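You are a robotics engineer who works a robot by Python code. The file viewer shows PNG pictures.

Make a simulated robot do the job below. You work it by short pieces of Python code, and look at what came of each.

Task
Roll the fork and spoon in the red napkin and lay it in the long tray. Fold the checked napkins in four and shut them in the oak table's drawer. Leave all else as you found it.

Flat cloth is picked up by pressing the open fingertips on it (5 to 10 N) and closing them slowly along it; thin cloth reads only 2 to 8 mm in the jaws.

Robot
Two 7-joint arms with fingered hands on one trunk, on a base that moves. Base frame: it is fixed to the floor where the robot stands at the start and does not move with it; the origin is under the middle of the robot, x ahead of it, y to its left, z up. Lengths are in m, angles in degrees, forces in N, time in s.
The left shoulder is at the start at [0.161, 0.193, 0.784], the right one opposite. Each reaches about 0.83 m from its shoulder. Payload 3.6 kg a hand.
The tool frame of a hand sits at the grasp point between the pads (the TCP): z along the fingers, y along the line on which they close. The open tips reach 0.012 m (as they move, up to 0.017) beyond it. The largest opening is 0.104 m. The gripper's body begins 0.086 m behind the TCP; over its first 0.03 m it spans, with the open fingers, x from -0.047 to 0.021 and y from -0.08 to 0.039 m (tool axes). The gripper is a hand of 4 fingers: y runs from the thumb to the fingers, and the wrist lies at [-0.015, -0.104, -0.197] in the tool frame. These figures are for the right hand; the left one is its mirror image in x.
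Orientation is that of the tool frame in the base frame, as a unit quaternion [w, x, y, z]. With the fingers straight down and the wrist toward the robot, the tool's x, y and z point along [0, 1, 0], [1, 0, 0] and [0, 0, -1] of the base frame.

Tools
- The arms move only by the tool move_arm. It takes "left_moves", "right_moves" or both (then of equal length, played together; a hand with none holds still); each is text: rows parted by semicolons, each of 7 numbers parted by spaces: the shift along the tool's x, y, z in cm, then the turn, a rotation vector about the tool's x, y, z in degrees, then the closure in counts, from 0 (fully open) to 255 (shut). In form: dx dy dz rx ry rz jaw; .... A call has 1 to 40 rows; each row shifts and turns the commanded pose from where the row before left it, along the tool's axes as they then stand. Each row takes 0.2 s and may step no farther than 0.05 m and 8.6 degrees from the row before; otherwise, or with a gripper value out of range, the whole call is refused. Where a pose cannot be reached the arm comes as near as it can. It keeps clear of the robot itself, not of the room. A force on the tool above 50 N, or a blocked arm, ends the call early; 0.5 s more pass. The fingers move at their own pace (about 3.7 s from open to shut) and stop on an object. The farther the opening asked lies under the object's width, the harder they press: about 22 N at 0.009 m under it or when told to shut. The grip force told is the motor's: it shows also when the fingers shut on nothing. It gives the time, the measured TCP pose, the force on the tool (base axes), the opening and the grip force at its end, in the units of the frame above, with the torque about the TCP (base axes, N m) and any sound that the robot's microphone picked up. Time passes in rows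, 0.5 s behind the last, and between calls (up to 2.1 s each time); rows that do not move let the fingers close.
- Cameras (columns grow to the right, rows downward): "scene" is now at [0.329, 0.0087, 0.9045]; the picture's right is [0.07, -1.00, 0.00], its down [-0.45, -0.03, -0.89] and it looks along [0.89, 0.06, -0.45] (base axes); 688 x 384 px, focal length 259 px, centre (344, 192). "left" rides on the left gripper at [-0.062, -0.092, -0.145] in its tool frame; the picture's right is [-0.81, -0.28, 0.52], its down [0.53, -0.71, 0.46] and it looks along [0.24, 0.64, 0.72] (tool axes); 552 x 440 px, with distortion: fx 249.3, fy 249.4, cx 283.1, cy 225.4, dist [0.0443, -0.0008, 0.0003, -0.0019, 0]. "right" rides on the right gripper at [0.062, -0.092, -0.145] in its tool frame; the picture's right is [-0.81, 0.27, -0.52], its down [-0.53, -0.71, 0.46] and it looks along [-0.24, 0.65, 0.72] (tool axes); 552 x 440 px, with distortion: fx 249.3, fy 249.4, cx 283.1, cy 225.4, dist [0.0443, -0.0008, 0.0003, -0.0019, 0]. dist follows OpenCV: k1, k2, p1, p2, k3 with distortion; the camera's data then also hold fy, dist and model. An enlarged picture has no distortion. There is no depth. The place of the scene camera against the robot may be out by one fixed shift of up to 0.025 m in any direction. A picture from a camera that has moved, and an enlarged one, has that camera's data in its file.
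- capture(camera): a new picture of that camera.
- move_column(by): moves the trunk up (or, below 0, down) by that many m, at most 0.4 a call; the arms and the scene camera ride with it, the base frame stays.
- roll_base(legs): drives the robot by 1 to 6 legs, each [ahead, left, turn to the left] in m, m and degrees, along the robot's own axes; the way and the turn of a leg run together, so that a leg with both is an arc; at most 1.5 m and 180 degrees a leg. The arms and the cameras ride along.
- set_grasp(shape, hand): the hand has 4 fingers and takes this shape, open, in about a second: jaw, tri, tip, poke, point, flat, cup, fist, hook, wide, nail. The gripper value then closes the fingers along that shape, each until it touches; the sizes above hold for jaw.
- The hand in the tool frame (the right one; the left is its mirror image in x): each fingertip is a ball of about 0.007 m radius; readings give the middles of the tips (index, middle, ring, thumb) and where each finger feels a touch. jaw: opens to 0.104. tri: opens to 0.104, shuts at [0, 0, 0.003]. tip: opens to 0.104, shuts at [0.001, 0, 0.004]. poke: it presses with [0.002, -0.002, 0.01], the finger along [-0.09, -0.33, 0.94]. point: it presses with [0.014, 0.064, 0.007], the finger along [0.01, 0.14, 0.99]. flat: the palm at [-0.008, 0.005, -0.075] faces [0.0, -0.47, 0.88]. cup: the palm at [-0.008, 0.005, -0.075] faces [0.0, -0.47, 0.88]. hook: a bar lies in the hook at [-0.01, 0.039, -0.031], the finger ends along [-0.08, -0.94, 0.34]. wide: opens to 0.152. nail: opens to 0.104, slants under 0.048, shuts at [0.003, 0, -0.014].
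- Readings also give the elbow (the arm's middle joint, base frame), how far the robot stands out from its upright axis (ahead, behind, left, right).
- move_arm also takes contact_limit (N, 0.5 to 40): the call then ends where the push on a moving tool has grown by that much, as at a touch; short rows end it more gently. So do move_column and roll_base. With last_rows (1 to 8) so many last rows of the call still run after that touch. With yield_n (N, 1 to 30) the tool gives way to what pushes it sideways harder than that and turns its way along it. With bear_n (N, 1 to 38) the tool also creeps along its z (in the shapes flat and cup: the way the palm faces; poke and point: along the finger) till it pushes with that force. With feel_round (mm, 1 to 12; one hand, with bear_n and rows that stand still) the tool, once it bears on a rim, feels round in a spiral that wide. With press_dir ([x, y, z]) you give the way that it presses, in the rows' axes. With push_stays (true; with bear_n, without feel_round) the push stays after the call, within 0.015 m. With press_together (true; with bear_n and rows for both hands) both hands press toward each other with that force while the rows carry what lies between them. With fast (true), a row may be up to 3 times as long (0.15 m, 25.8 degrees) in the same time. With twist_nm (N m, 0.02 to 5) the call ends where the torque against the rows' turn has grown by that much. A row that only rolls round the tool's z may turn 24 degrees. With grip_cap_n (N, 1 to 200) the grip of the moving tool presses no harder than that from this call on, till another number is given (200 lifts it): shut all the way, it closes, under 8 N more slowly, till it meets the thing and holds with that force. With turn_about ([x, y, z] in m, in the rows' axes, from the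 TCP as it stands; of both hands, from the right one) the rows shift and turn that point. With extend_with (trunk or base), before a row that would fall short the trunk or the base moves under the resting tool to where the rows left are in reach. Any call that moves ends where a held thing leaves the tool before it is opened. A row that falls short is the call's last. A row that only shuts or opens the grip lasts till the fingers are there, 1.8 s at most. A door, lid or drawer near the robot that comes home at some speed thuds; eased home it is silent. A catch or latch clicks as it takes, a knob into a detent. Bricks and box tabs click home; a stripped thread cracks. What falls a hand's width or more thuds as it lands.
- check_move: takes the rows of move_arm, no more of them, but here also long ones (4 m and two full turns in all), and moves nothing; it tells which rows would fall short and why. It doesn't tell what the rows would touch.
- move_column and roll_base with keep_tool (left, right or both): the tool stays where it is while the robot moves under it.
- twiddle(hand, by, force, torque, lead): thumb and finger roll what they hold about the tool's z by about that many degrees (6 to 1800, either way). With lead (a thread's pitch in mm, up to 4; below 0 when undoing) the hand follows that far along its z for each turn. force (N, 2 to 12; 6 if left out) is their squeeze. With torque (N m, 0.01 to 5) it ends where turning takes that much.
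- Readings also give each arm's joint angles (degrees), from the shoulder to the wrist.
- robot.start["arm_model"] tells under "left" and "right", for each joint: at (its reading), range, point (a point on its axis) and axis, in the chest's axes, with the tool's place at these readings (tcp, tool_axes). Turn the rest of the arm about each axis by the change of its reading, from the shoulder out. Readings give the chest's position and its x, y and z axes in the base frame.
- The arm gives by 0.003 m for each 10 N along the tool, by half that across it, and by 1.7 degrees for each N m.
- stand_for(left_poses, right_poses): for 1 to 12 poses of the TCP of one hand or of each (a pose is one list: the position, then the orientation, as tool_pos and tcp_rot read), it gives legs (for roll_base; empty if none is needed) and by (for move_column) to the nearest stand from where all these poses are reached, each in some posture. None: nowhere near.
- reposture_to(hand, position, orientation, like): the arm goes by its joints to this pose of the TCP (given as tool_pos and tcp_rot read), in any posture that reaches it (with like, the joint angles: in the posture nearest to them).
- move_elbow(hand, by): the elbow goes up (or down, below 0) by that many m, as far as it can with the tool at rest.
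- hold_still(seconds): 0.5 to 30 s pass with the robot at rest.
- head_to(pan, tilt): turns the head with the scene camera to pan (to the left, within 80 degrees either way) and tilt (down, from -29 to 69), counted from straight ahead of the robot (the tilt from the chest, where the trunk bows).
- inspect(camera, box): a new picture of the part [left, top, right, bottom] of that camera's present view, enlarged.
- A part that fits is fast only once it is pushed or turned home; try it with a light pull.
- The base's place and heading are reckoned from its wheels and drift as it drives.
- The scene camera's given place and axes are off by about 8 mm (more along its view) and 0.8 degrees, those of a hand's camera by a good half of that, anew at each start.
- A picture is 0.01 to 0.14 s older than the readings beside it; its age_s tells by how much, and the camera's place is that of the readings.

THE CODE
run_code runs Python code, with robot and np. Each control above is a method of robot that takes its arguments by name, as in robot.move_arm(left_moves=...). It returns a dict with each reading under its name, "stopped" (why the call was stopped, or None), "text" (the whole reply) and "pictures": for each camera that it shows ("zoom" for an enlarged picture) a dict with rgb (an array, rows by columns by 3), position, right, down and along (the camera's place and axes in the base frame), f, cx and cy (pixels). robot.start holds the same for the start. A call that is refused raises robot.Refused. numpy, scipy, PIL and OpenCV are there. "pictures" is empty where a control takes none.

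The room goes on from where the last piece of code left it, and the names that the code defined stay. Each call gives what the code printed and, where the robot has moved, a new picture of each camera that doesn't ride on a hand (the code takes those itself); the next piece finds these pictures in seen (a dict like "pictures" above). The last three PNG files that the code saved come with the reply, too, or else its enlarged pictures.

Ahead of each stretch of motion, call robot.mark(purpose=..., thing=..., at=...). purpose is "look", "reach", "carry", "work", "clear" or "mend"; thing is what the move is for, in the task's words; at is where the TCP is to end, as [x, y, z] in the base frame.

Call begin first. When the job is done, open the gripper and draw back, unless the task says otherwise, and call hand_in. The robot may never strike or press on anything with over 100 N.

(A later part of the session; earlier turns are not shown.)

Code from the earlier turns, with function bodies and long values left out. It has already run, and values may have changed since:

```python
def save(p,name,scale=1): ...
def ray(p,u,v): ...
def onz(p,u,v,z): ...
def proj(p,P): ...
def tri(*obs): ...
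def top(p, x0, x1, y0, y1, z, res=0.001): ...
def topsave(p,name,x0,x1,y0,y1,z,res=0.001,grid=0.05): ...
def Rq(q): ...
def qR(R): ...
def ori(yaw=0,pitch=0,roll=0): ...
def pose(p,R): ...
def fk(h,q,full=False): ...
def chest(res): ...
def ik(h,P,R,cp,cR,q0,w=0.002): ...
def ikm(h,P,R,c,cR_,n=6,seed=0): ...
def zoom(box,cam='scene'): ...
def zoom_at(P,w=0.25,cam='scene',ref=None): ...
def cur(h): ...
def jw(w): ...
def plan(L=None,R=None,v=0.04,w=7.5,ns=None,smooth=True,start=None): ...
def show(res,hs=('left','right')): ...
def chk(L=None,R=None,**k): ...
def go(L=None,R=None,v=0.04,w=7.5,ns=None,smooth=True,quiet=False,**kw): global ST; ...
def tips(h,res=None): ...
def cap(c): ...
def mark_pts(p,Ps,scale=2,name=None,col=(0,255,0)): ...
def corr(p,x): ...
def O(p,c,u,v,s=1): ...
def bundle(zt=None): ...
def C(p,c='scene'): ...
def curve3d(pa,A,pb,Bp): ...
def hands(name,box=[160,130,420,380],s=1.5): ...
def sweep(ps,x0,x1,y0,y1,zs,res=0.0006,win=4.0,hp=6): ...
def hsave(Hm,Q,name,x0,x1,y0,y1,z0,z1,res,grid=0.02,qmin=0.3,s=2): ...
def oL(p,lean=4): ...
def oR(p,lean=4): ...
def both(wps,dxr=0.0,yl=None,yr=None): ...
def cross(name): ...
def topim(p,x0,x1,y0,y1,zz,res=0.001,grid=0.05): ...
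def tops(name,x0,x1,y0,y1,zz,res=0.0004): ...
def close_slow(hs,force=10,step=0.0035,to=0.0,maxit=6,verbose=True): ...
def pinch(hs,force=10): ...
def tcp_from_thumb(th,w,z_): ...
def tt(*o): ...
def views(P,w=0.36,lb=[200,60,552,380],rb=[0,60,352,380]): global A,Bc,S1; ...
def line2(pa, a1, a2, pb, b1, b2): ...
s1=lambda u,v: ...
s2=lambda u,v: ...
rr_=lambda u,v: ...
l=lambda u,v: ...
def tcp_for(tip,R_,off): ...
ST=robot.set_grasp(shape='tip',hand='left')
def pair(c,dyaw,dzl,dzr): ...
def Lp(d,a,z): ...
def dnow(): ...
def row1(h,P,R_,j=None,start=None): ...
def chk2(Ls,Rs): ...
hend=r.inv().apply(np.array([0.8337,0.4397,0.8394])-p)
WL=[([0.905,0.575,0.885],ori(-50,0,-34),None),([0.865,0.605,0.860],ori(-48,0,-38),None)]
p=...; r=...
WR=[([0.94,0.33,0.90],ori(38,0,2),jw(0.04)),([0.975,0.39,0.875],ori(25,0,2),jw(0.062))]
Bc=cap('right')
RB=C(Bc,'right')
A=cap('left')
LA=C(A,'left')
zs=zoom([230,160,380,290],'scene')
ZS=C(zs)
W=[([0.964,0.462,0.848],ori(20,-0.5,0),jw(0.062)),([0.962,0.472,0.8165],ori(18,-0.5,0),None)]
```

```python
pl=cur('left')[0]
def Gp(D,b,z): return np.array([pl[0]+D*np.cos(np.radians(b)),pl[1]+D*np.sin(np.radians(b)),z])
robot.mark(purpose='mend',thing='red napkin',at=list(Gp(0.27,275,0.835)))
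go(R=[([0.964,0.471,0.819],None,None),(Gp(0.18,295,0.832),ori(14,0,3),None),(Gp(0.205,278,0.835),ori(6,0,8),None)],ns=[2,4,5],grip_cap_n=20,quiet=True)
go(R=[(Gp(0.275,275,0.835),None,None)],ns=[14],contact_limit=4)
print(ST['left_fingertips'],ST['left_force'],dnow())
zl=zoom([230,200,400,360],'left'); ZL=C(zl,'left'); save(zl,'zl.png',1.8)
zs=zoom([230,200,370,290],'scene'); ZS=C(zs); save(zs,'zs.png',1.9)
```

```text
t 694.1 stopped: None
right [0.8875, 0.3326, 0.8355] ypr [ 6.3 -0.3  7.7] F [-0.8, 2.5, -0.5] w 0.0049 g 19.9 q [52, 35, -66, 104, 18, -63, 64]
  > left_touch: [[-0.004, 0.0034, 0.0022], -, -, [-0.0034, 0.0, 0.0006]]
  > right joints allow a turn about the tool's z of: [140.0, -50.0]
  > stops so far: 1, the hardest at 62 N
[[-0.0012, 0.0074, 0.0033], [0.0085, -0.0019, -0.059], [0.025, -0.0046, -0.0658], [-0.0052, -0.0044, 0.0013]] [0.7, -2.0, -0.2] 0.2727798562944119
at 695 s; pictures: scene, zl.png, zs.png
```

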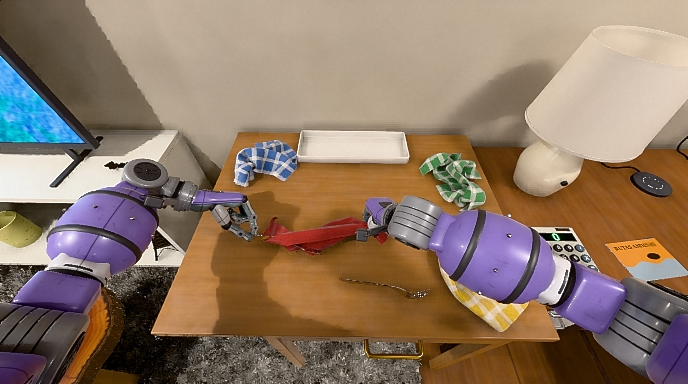

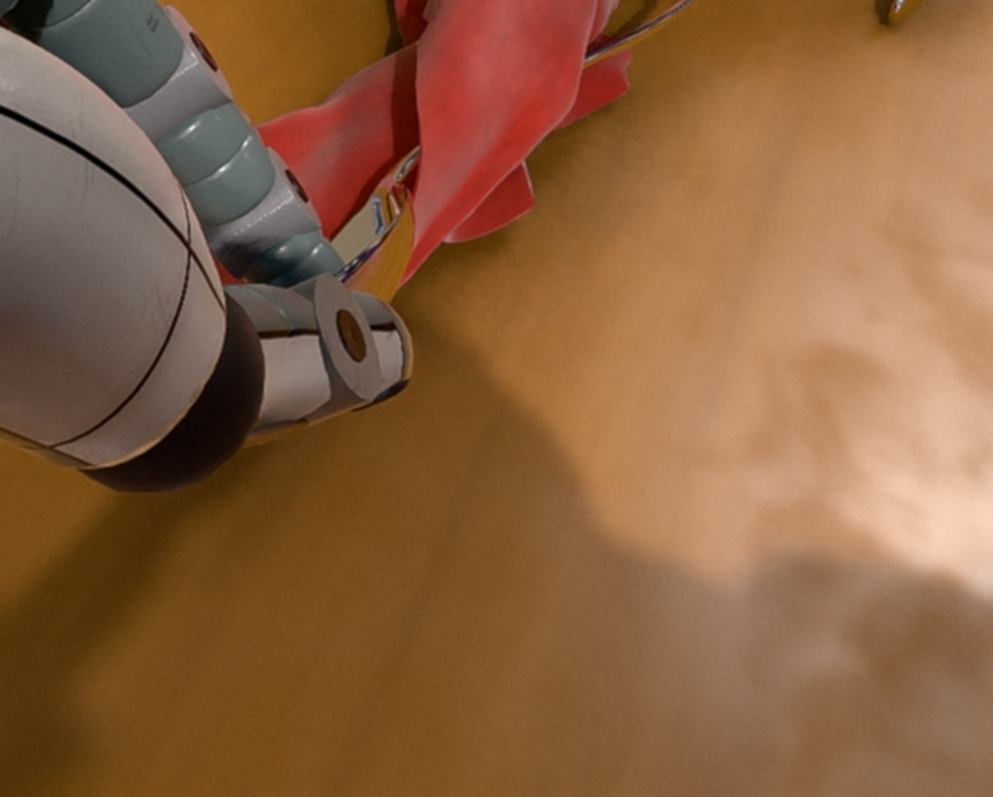

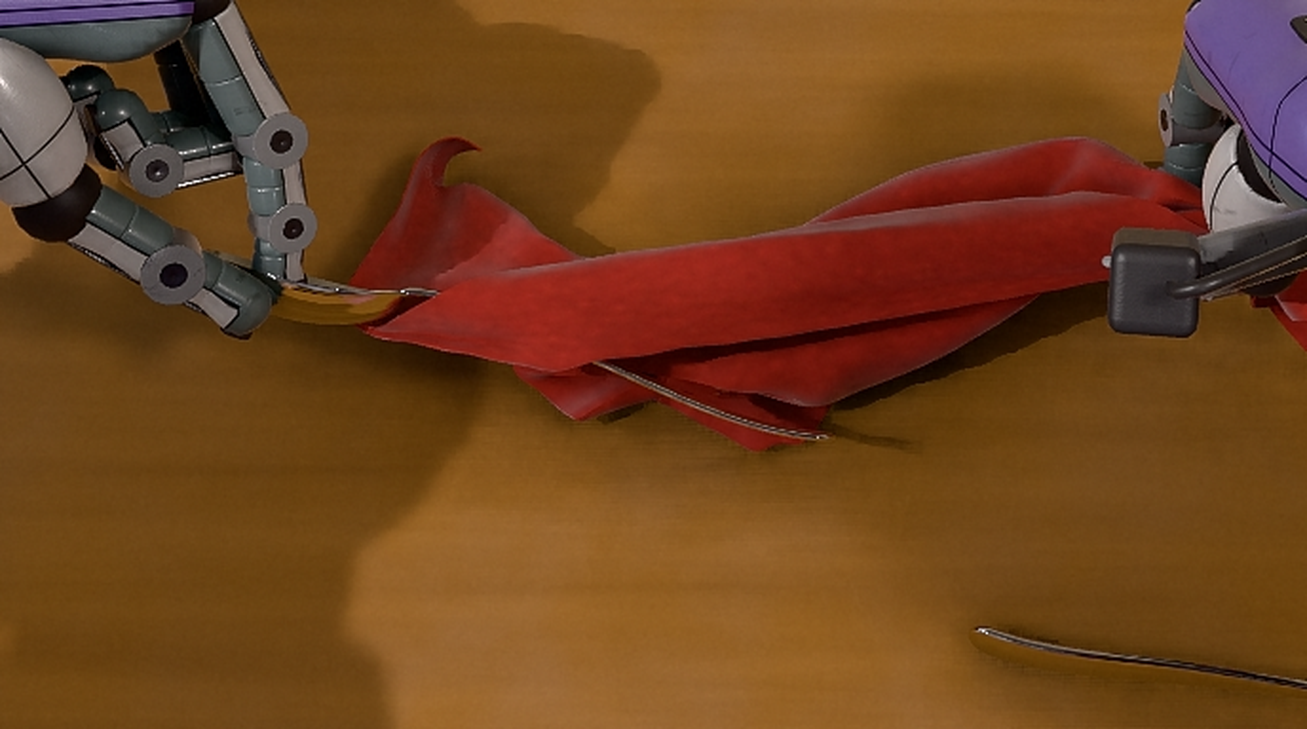

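```python
robot.mark(purpose='look',thing='spoon',at=list(cur('left')[0]))
pl=cur('left')[0]; pr=cur('right')[0]
W=[(pl+[0,-0.003,0.0],ori(-42,5,-38),None),(pl+[0,-0.004,0.004],ori(-34,28,-36),None)]
chk(L=W,ns=[2,6])
go(L=W,ns=[2,6],contact_limit=4)
print(ST['left_fingertips'])
zs=zoom_at(cur('left')[0]+[0,-0.025,-0.01],0.13); ZS=C(zs); save(zs,'zs.png',2)
zl=zoom([260,190,360,290],'left'); ZL=C(zl,'left'); save(zl,'zl.png',1.8)
```

```text
8 rows; every row is in reach
left fingertips at the last pose, as now bent (base frame): [[0.869, 0.595, 0.866], [0.869, 0.647, 0.901], [0.879, 0.663, 0.896], [0.858, 0.599, 0.864]]
t 697.1 stopped: None
left [0.8642, 0.6012, 0.8643] ypr [-34.1  27.8 -35.8] F [0.3, -1.0, -0.6] w 0.0041 g 19.5 q [24, 29, 3, 73, 102, -73, -58]
  > left_touch: [[-0.0035, 0.0042, 0.0025], -, -, [-0.0026, 0.0012, 0.0024]]
  > left joints allow a turn about the tool's z of: [60.0, -230.0]
  > stops so far: 1, the hardest at 62 N
[[-0.0012, 0.0074, 0.0033], [0.0085, -0.0019, -0.059], [0.025, -0.0046, -0.0658], [-0.0027, -0.0025, 0.0017]]
at 698 s; pictures: scene, zs.png, zl.png
```

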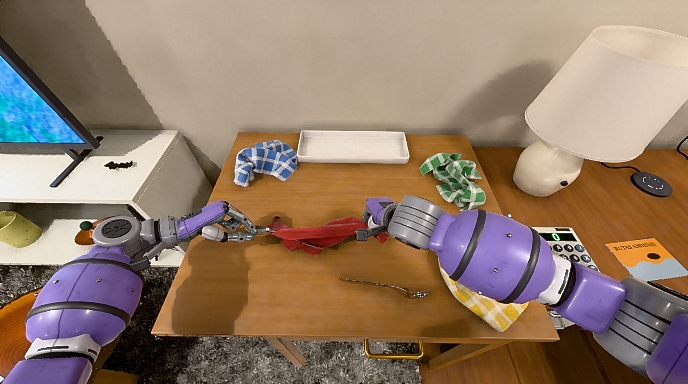

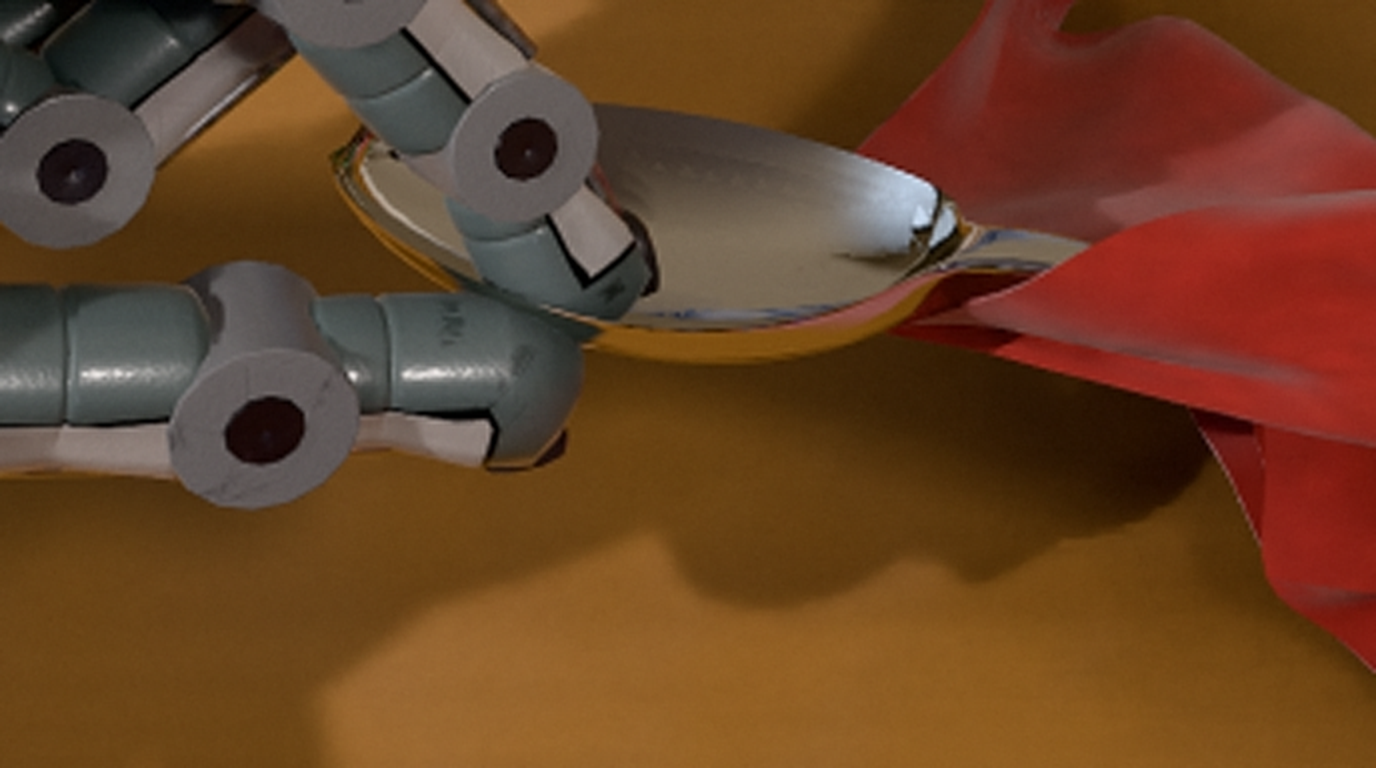

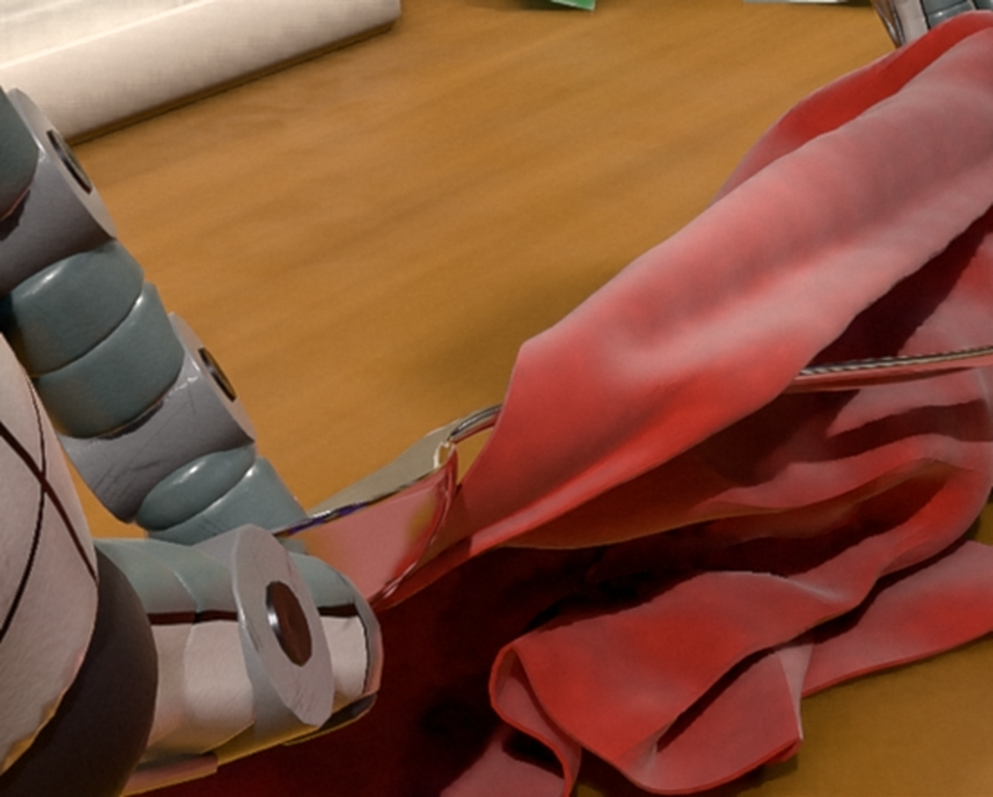

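```python
A=cap('left'); LA=C(A,'left'); zs=zoom([230,200,370,290],'scene'); ZS=C(zs); save(zs,'zs.png',1.6); save(A,'l.png',1.6)
```

```text
at 700 s; pictures: zs.png, l.png
```

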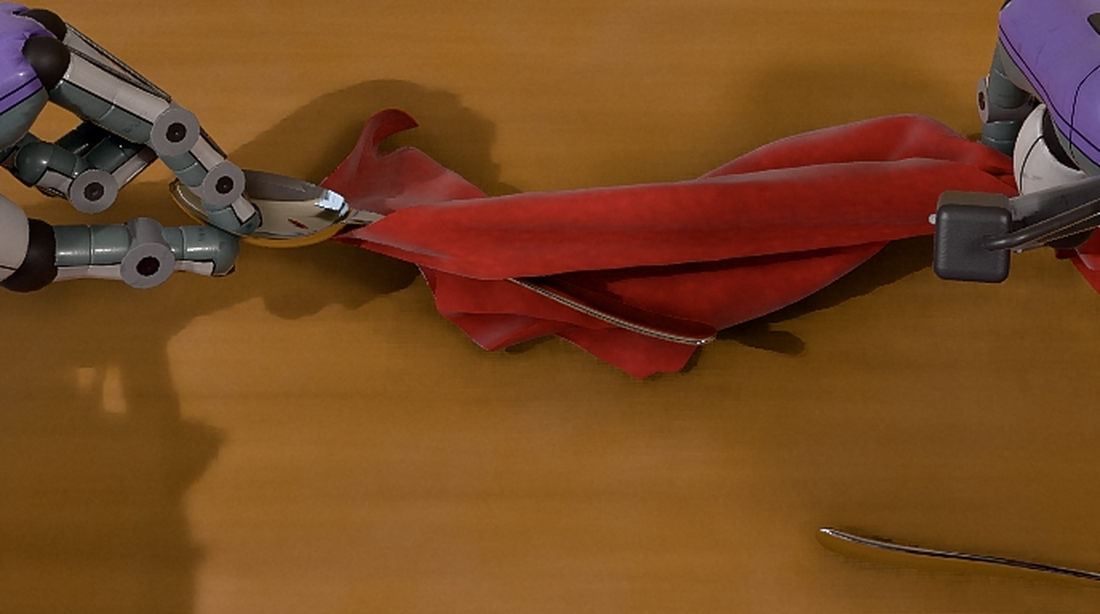

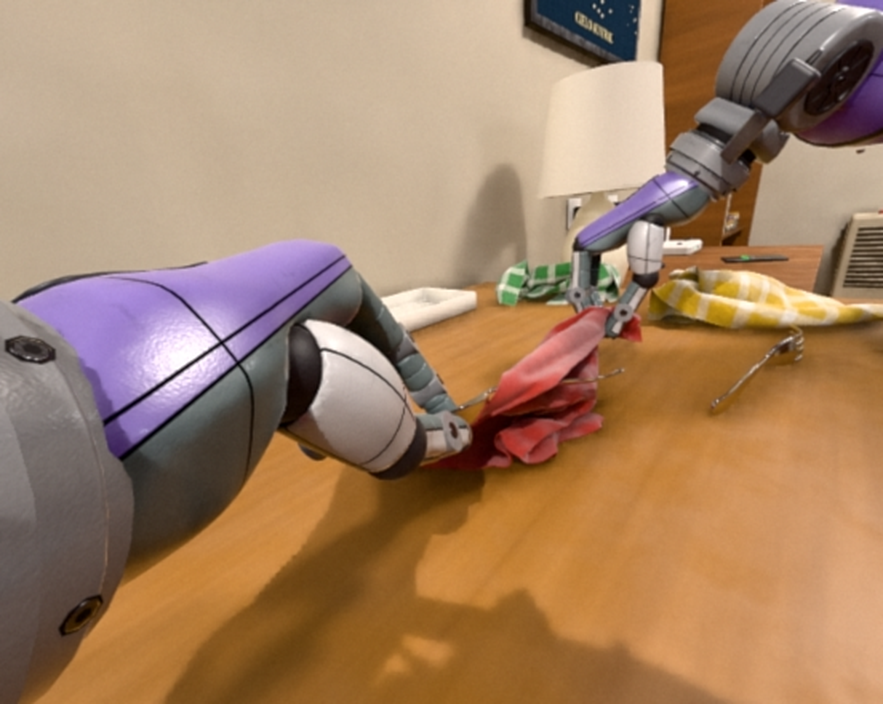

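```python
zs=zoom_at(cur('left')[0]+[0,-0.025,-0.01],0.11); ZS2=C(zs); save(zs,'zs2.png',2)
zl=zoom([270,220,340,280],'left'); ZL=C(zl,'left'); save(zl,'zl.png',1.8)
print('hend',tt((ZS,712/1.6,341/1.6),(LA,624/1.6,370/1.6)))
```

```text
hend ([0.8391, 0.4379, 0.8391], [0.0005, 0.0005])
at 703 s; pictures: zs2.png, zl.png
```

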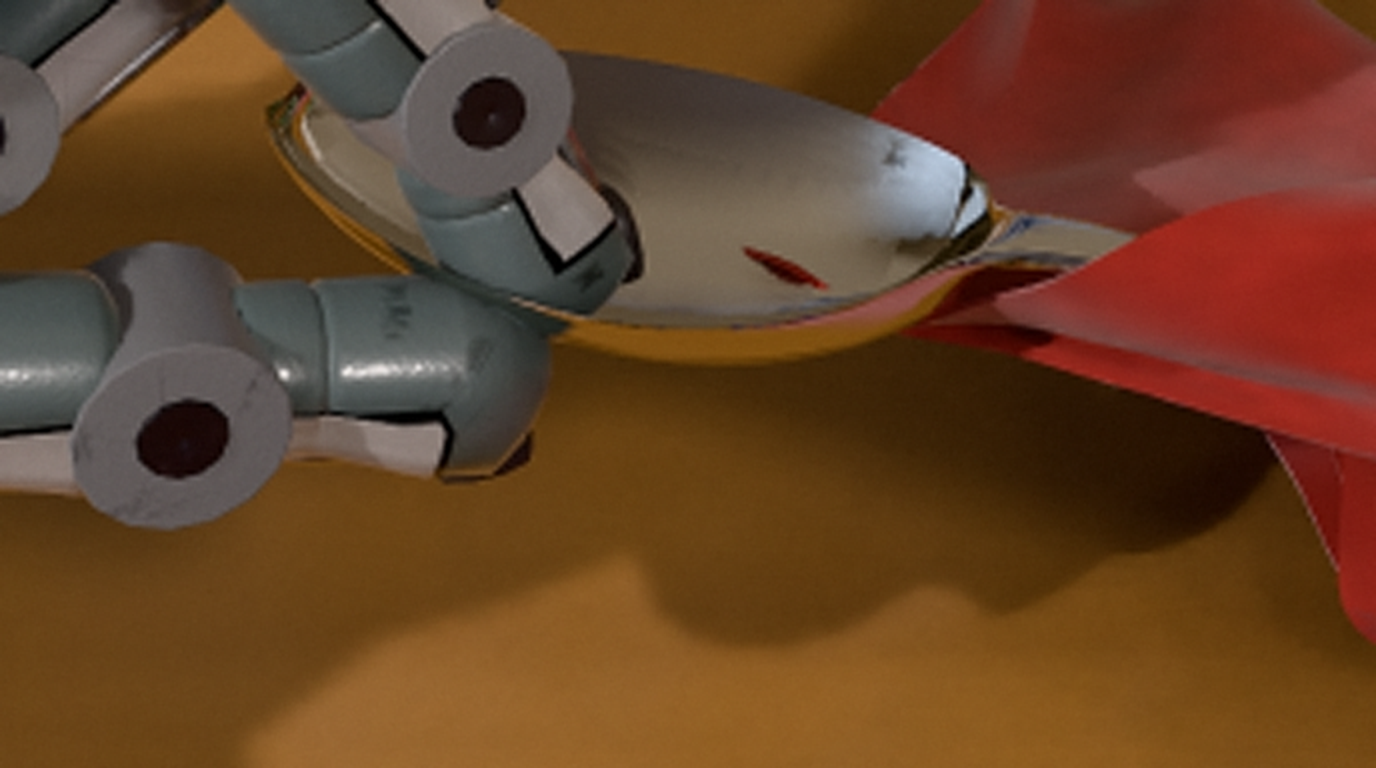

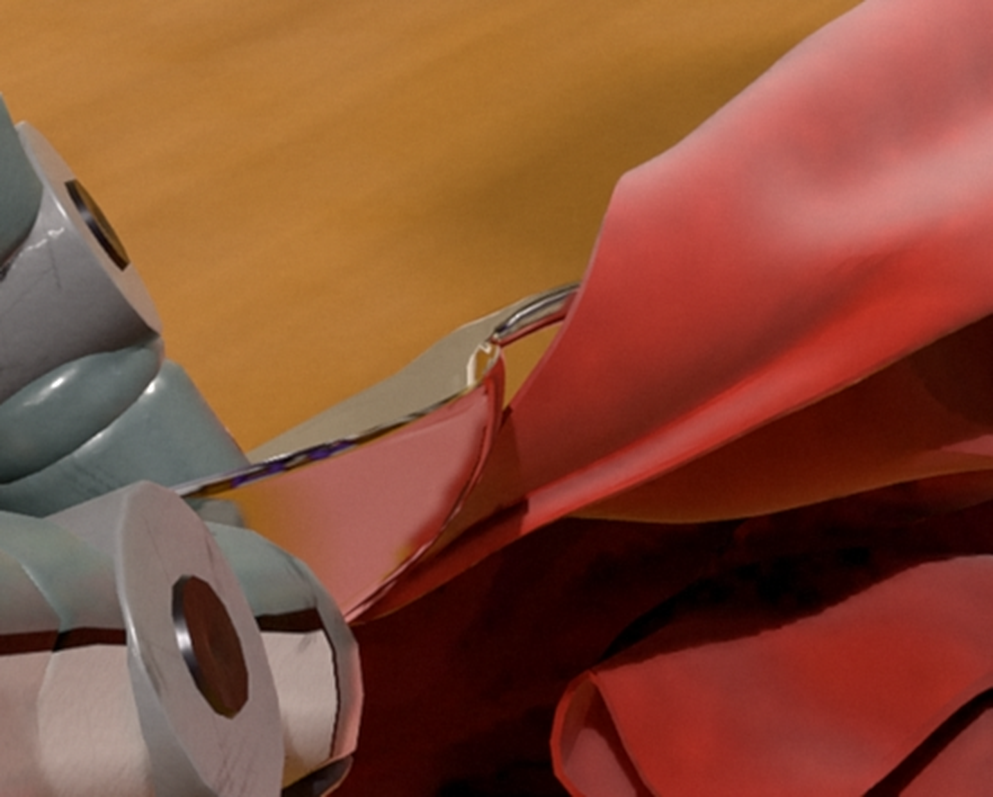

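```python
p,r=cur('left'); hend=r.inv().apply(np.array([0.8391,0.4379,0.8391])-p); print(hend)
WL=[(None,None,None),(None,None,None),([0.858,0.603,0.860],ori(-28,15,-37),None),([0.848,0.606,0.852],ori(-22,0,-38),None),([0.843,0.607,0.849],ori(-20,-5,-38),None)]
for p,r,_ in WL[2:]: print(np.round(np.array(p)+r.apply(hend),3))
WR=[([0.889,0.340,0.824],ori(6,0,4),None),(None,None,jw(0.036)),([0.895,0.35,0.868],ori(15,0,2),jw(0.04)),([0.915,0.44,0.88],ori(48,0,0),None),([0.915,0.525,0.855],ori(68,0,0),None)]
chk(L=WL+[(None,None)],R=WR+[([0.91,0.545,0.8165],ori(70,-0.5,0),None)],ns=[2,5,3,6,6,2])
```

```text
[-0.0888  0.0508  0.1321]
[0.843 0.441 0.823]
[0.838 0.447 0.803]
[0.835 0.449 0.795]
24 rows; every row is in reach
left fingertips at the last pose, as now bent (base frame): [[0.85, 0.602, 0.846], [0.859, 0.646, 0.89], [0.862, 0.664, 0.886], [0.839, 0.605, 0.849]]
right fingertips at the last pose, as now bent (base frame): [[0.909, 0.556, 0.812], [0.923, 0.549, 0.813], [0.938, 0.54, 0.816], [0.91, 0.543, 0.815]]
at 705 s; pictures: scene
```

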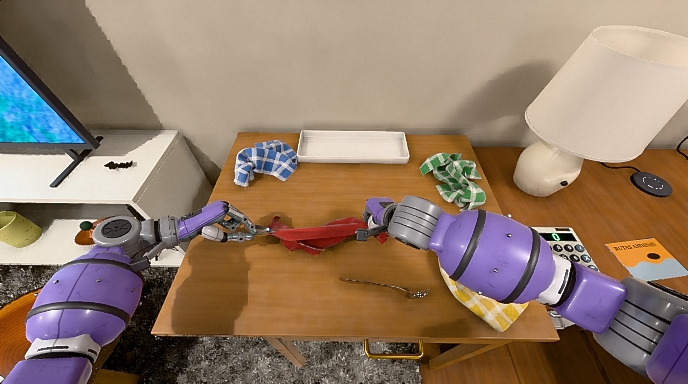

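```python
WL=[(None,None,None),(None,None,None),([0.858,0.603,0.860],ori(-28,15,-42),None),([0.848,0.606,0.852],ori(-22,0,-47),None),([0.843,0.607,0.849],ori(-20,-5,-49),None)]
for p,r,_ in WL[2:]: print(np.round(np.array(p)+r.apply(hend),3))
chk(L=WL,R=WR,ns=[2,5,3,6,6])
robot.mark(purpose='mend',thing='red napkin',at=WR[-1][0])
go(L=WL,R=WR,ns=[2,5,3,6,6])
print(ST['left_fingertips']); print(tips('right').round(4))
Bc=cap('right'); RB=C(Bc,'right'); save(Bc,'r.png',1.9)
A=cap('left'); LA=C(A,'left'); save(A,'l.png',1.6)
topsave(RB,'t.png',0.80,1.0,0.46,0.66,0.806,0.00025,0.01)
```

```text
[0.838 0.439 0.836]
[0.836 0.441 0.827]
[0.835 0.442 0.825]
22 rows; every row is in reach
left fingertips at the last pose, as now bent (base frame): [[0.85, 0.602, 0.847], [0.861, 0.654, 0.881], [0.863, 0.67, 0.873], [0.839, 0.605, 0.849]]
right fingertips at the last pose, as now bent (base frame): [[0.914, 0.536, 0.851], [0.928, 0.528, 0.852], [0.943, 0.519, 0.855], [0.915, 0.523, 0.854]]
t 713.2 stopped: None
left [0.8435, 0.6073, 0.8489] ypr [-20.   -4.9 -48.9] F [0.1, 0.9, -0.2] w 0.0041 g 19.5 q [24, 35, -5, 78, 90, -71, -16]
right [0.9158, 0.5243, 0.8547] ypr [67.7 -0.  -0.4] F [-0.2, -0.7, -0.3] w 0.0386 g 0.1 q [73, 6, -80, 67, 63, -46, -11]
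  > left_touch: [[-0.002, 0.0036, 0.0024], -, -, [-0.0017, 0.0011, 0.002]]
  > left joints allow a turn about the tool's z of: [50.0, -160.0]
  > right joints allow a turn about the tool's z of: [110.0, -40.0]
  > stops so far: 1, the hardest at 62 N
[[-0.0012, 0.0074, 0.0033], [0.0085, -0.0019, -0.059], [0.025, -0.0046, -0.0658], [-0.0013, -0.003, 0.0006]]
[[0.9212 0.5518 0.8504]
 [0.9357 0.5451 0.8504]
 [0.9522 0.5398 0.8547]
 [0.9055 0.4977 0.8516]]
at 713 s; pictures: scene, r.png, l.png, t.png
```

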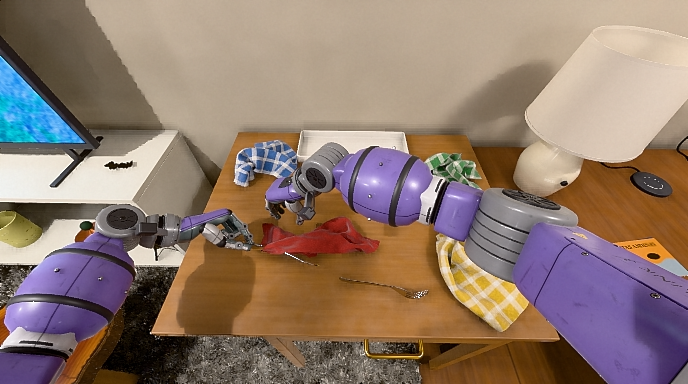

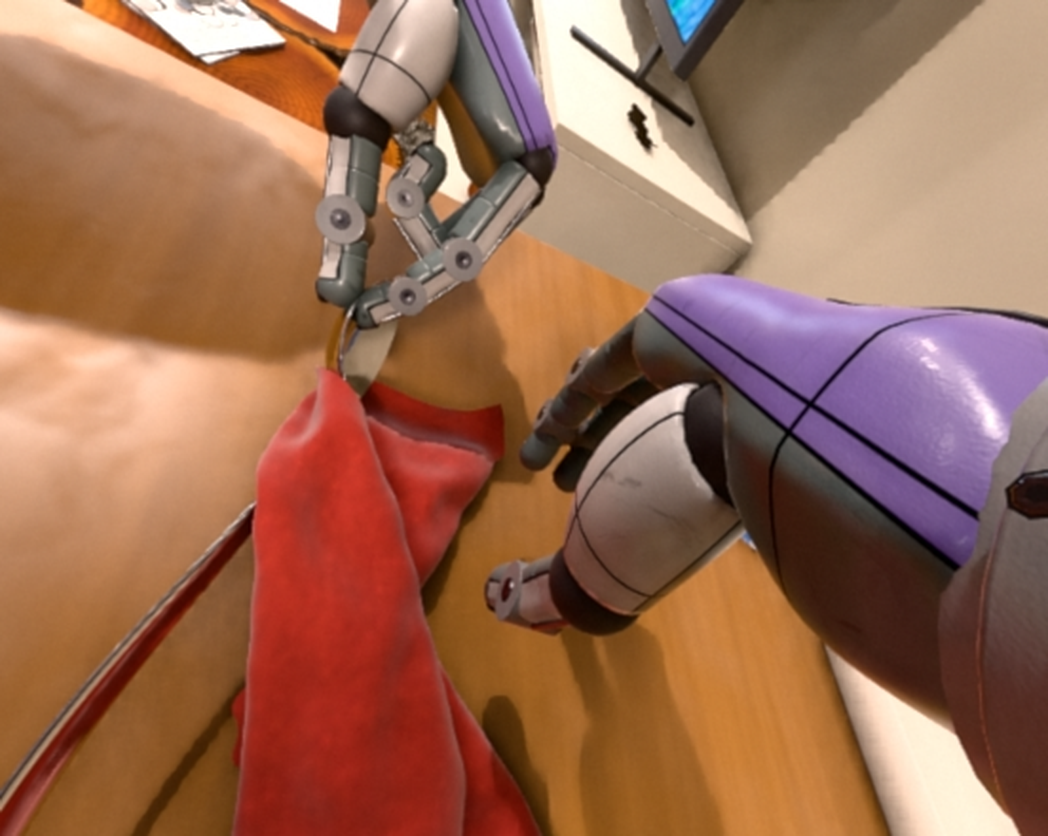

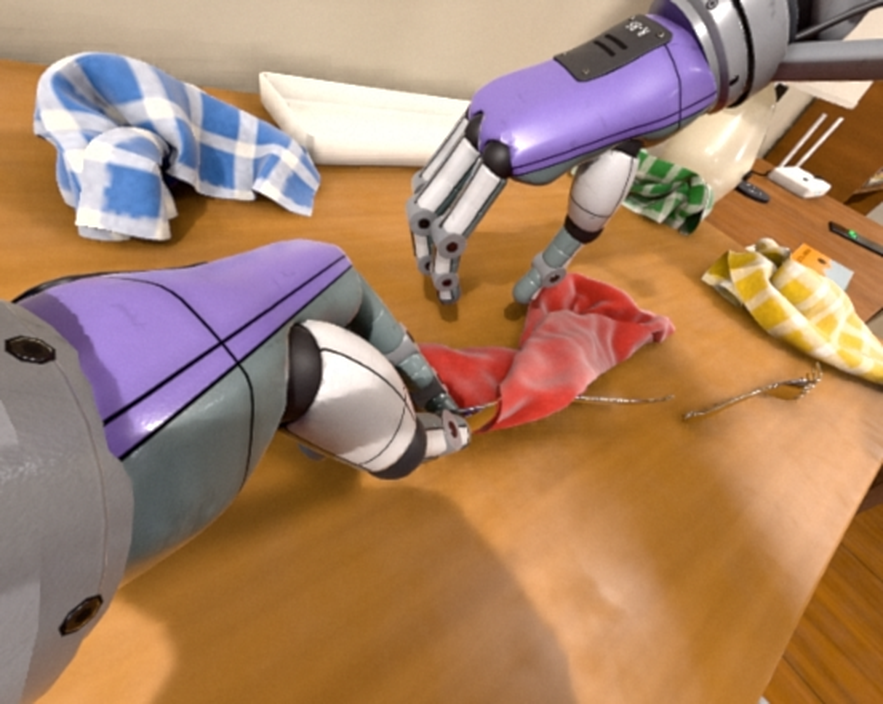

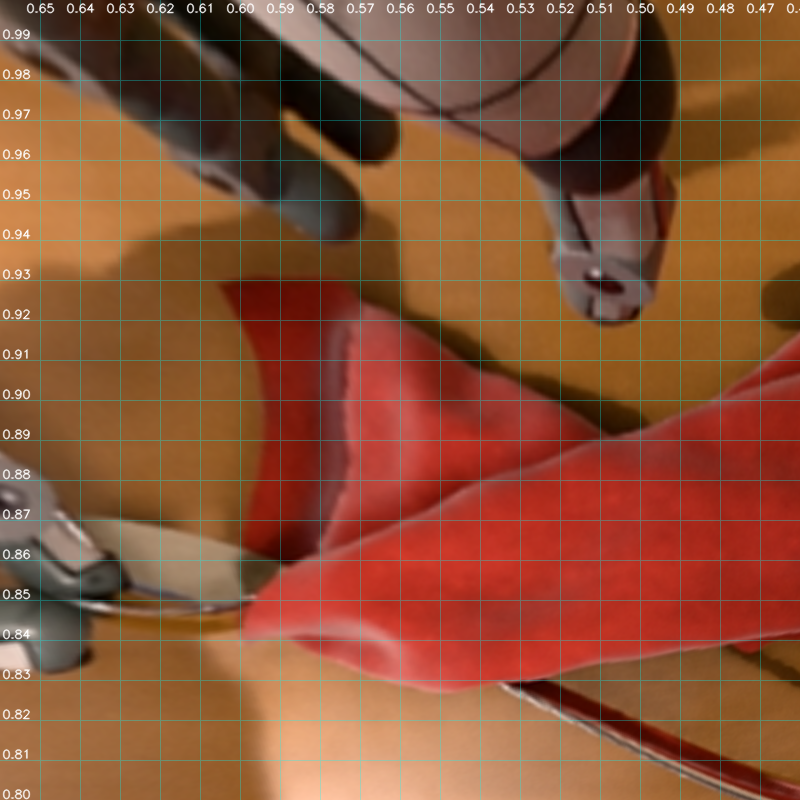

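```python
W=[([0.907,0.560,0.838],ori(78,-0.5,0),jw(0.044)),([0.906,0.565,0.8165],None,None)]
chk(R=W,ns=[3,3])
robot.mark(purpose='mend',thing='red napkin',at=W[-1][0])
go(R=W,ns=[3,3],contact_limit=6)
pinch(['right'],8)
print(ST['left_fingertips'],ST['left_finger_force'],ST['left_force'])
Bc=cap('right'); RB=C(Bc,'right'); save(Bc,'r.png',1.9)
A=cap('left'); LA=C(A,'left'); save(A,'l.png',1.6)
```

```text
6 rows; every row is in reach
right fingertips at the last pose, as now bent (base frame): [[0.905, 0.593, 0.813], [0.921, 0.59, 0.812], [0.938, 0.586, 0.816], [0.899, 0.538, 0.814]]
t 716.0 stopped: None
right [0.9052, 0.5654, 0.8172] ypr [78.2 -0.1  0.3] F [-0.1, -0.8, 0.0] w 0.043 g 0.2 q [73, -5, -83, 47, 80, -42, -35]
  > left_touch: [[-0.0022, 0.0043, 0.0014], -, -, [-0.0023, 0.0017, 0.0015]]
  > right joints allow a turn about the tool's z of: [100.0, -10.0]
  > stops so far: 1, the hardest at 62 N
t 722.5 stopped: None
right [0.9057, 0.5668, 0.8108] ypr [78.2  0.2  0.3] F [-0.8, -2.4, 10.3] w 0.0077 g 22.1 q [72, -6, -82, 45, 80, -42, -38]
  > left_mean force: [0.38, 1.17, -0.02]
  > left_touch: [[-0.0025, 0.0046, 0.0024], -, -, [-0.0022, 0.0017, 0.0025]]
  > right_mean force: [-0.22, -1.26, 8.75]
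  > right_touch: [[0.0099, 0.0099, 0.0104], -, -, -]
  > right joints allow a turn about the tool's z of: [0.0, -10.0]
  > stops so far: 1, the hardest at 62 N
[[0.007, 0.0103, 0.0024], [-0.0093, 0.0076, 0.0021], [-0.0284, 0.0062, 0.0007], [0.0013, -0.0034, 0.0002]]
[[-0.0012, 0.0074, 0.0033], [0.0085, -0.0019, -0.059], [0.025, -0.0046, -0.0658], [-0.0024, -0.0025, 0.0012]] 19.8 [0.2, 1.3, 0.1]
at 723 s; pictures: scene, r.png, l.png
```

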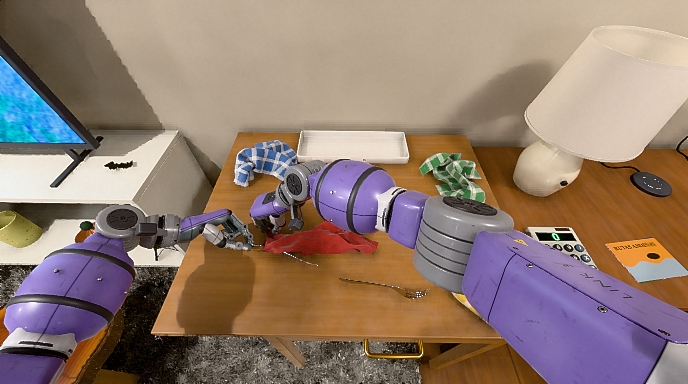

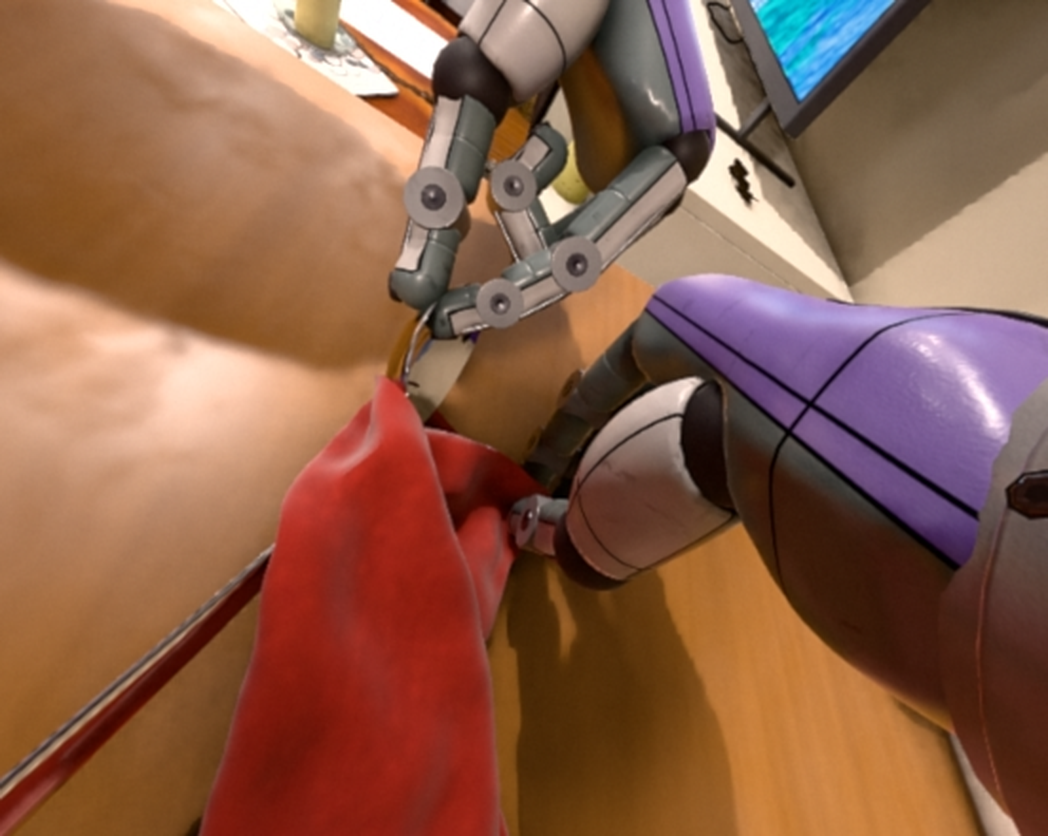

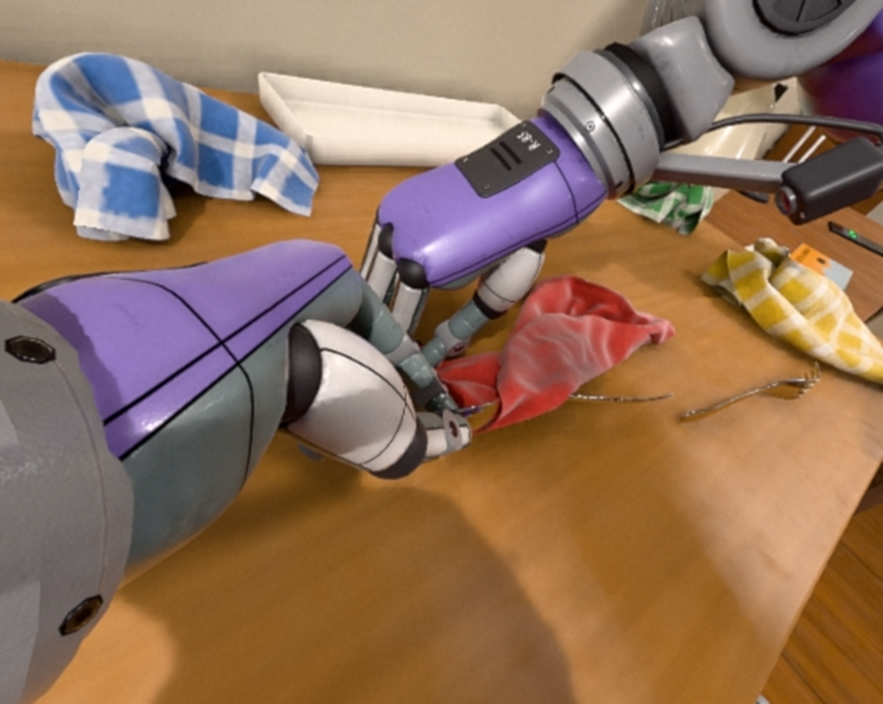

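```python
p=cur('left')[0]
robot.mark(purpose='mend',thing='spoon',at=list(p+[-0.035,0.004,-0.002]))
go(L=[(p+[-0.035,0.004,-0.002],ori(-20,-10,-49),None)],ns=[18],contact_limit=4)
print(ST['left_fingertips'],ST['left_finger_force'],ST['right_force'])
Bc=cap('right'); RB=C(Bc,'right')
zr=zoom([110,130,310,310],'right'); save(zr,'zr.png',1.9)
zl=zoom([240,190,400,320],'left'); ZL=C(zl,'left'); save(zl,'zl.png',1.8)
```

```text
t 725.4 stopped: stopped in row 12 (left hand): the force on the tool changed by as much as was asked; the commanded pose now lies on the row's line, as far along as the tool got
left [0.8249, 0.609, 0.8481] ypr [-19.8  -7.5 -49.4] F [2.3, 0.1, -0.5] w 0.0041 g 20.3 q [21, 37, -5, 82, 90, -71, -12]
  > left_touch: [[-0.0014, 0.0046, 0.0052], -, -, [-0.0019, 0.0018, 0.0024]]
  > left joints allow a turn about the tool's z of: [60.0, -160.0]
  > stops so far: 1, the hardest at 62 N
  > stopped in row 12 (left hand): the force on the tool changed by as much as was asked; the commanded pose now lies on the row's line, as far along as the tool got
[[-0.0012, 0.0074, 0.0033], [0.0085, -0.0019, -0.059], [0.025, -0.0046, -0.0658], [-0.0027, -0.003, 0.0018]] 20.3 [-2.4, -0.3, 1.1]
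at 726 s; pictures: scene, zr.png, zl.png
```

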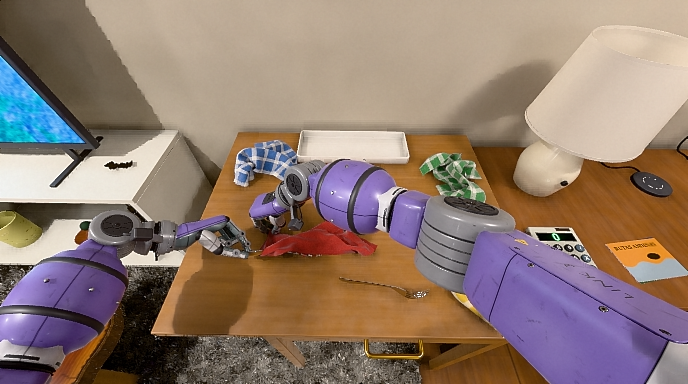

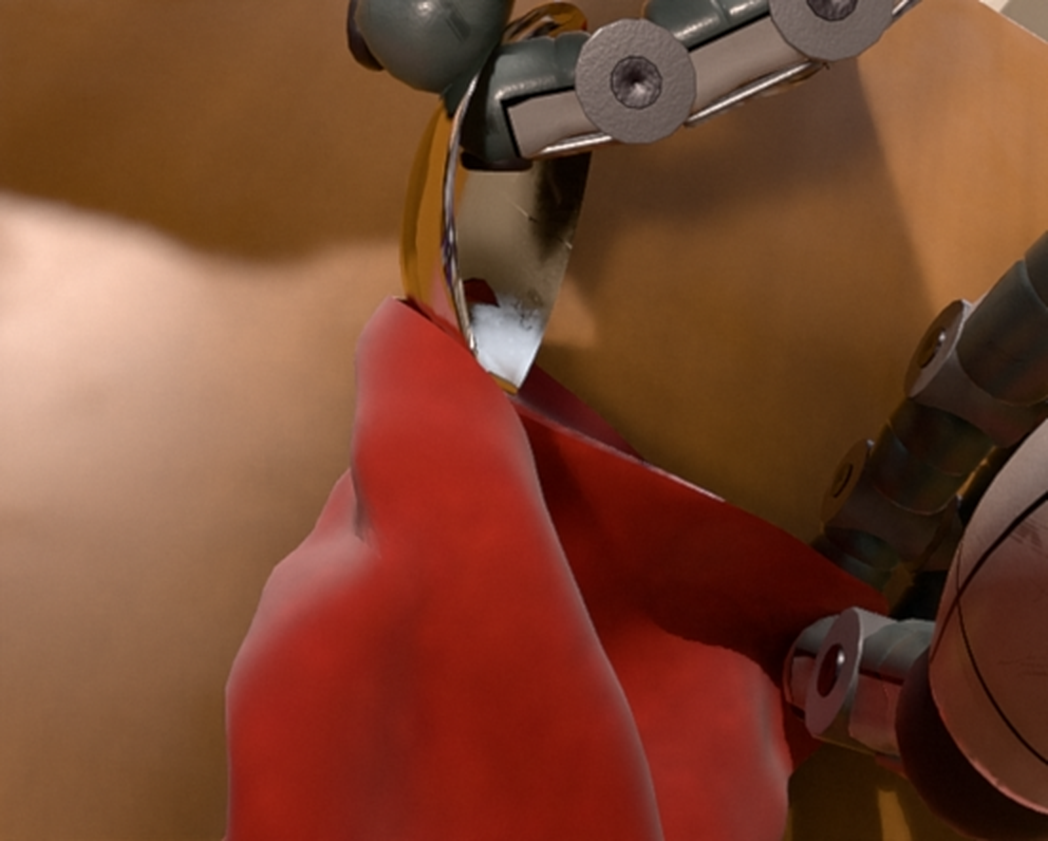

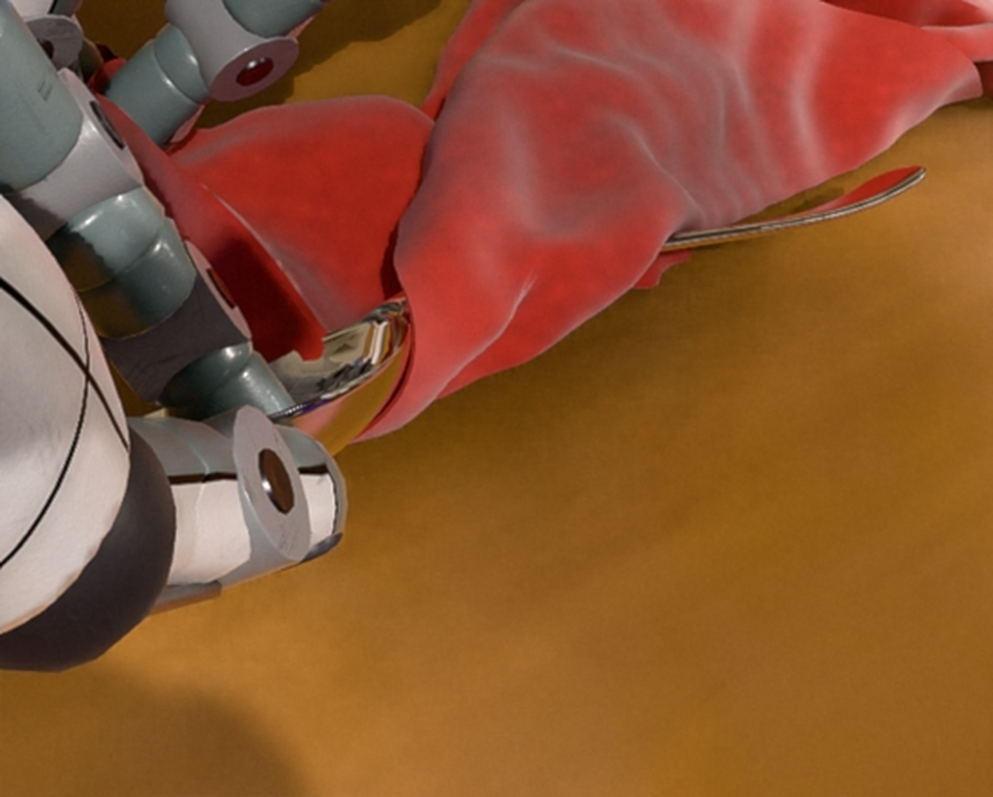

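```python
zs=zoom_at(cur('left')[0]+[0.02,-0.025,-0.015],0.15); ZS2=C(zs); save(zs,'zs2.png',2)
zr=zoom([160,110,270,230],'right'); ZR=C(zr,'right'); save(zr,'zr.png',1.9)
print(tips('left').round(4),tips('right').round(4))
```

```text
[[0.8305 0.6035 0.8459]
 [0.8441 0.6556 0.8801]
 [0.8459 0.6718 0.8724]
 [0.8212 0.607  0.8494]] [[0.8997 0.579  0.8094]
 [0.9151 0.5731 0.8096]
 [0.9336 0.5678 0.8108]
 [0.9025 0.5644 0.8115]]
at 726 s; pictures: zs2.png, zr.png
```

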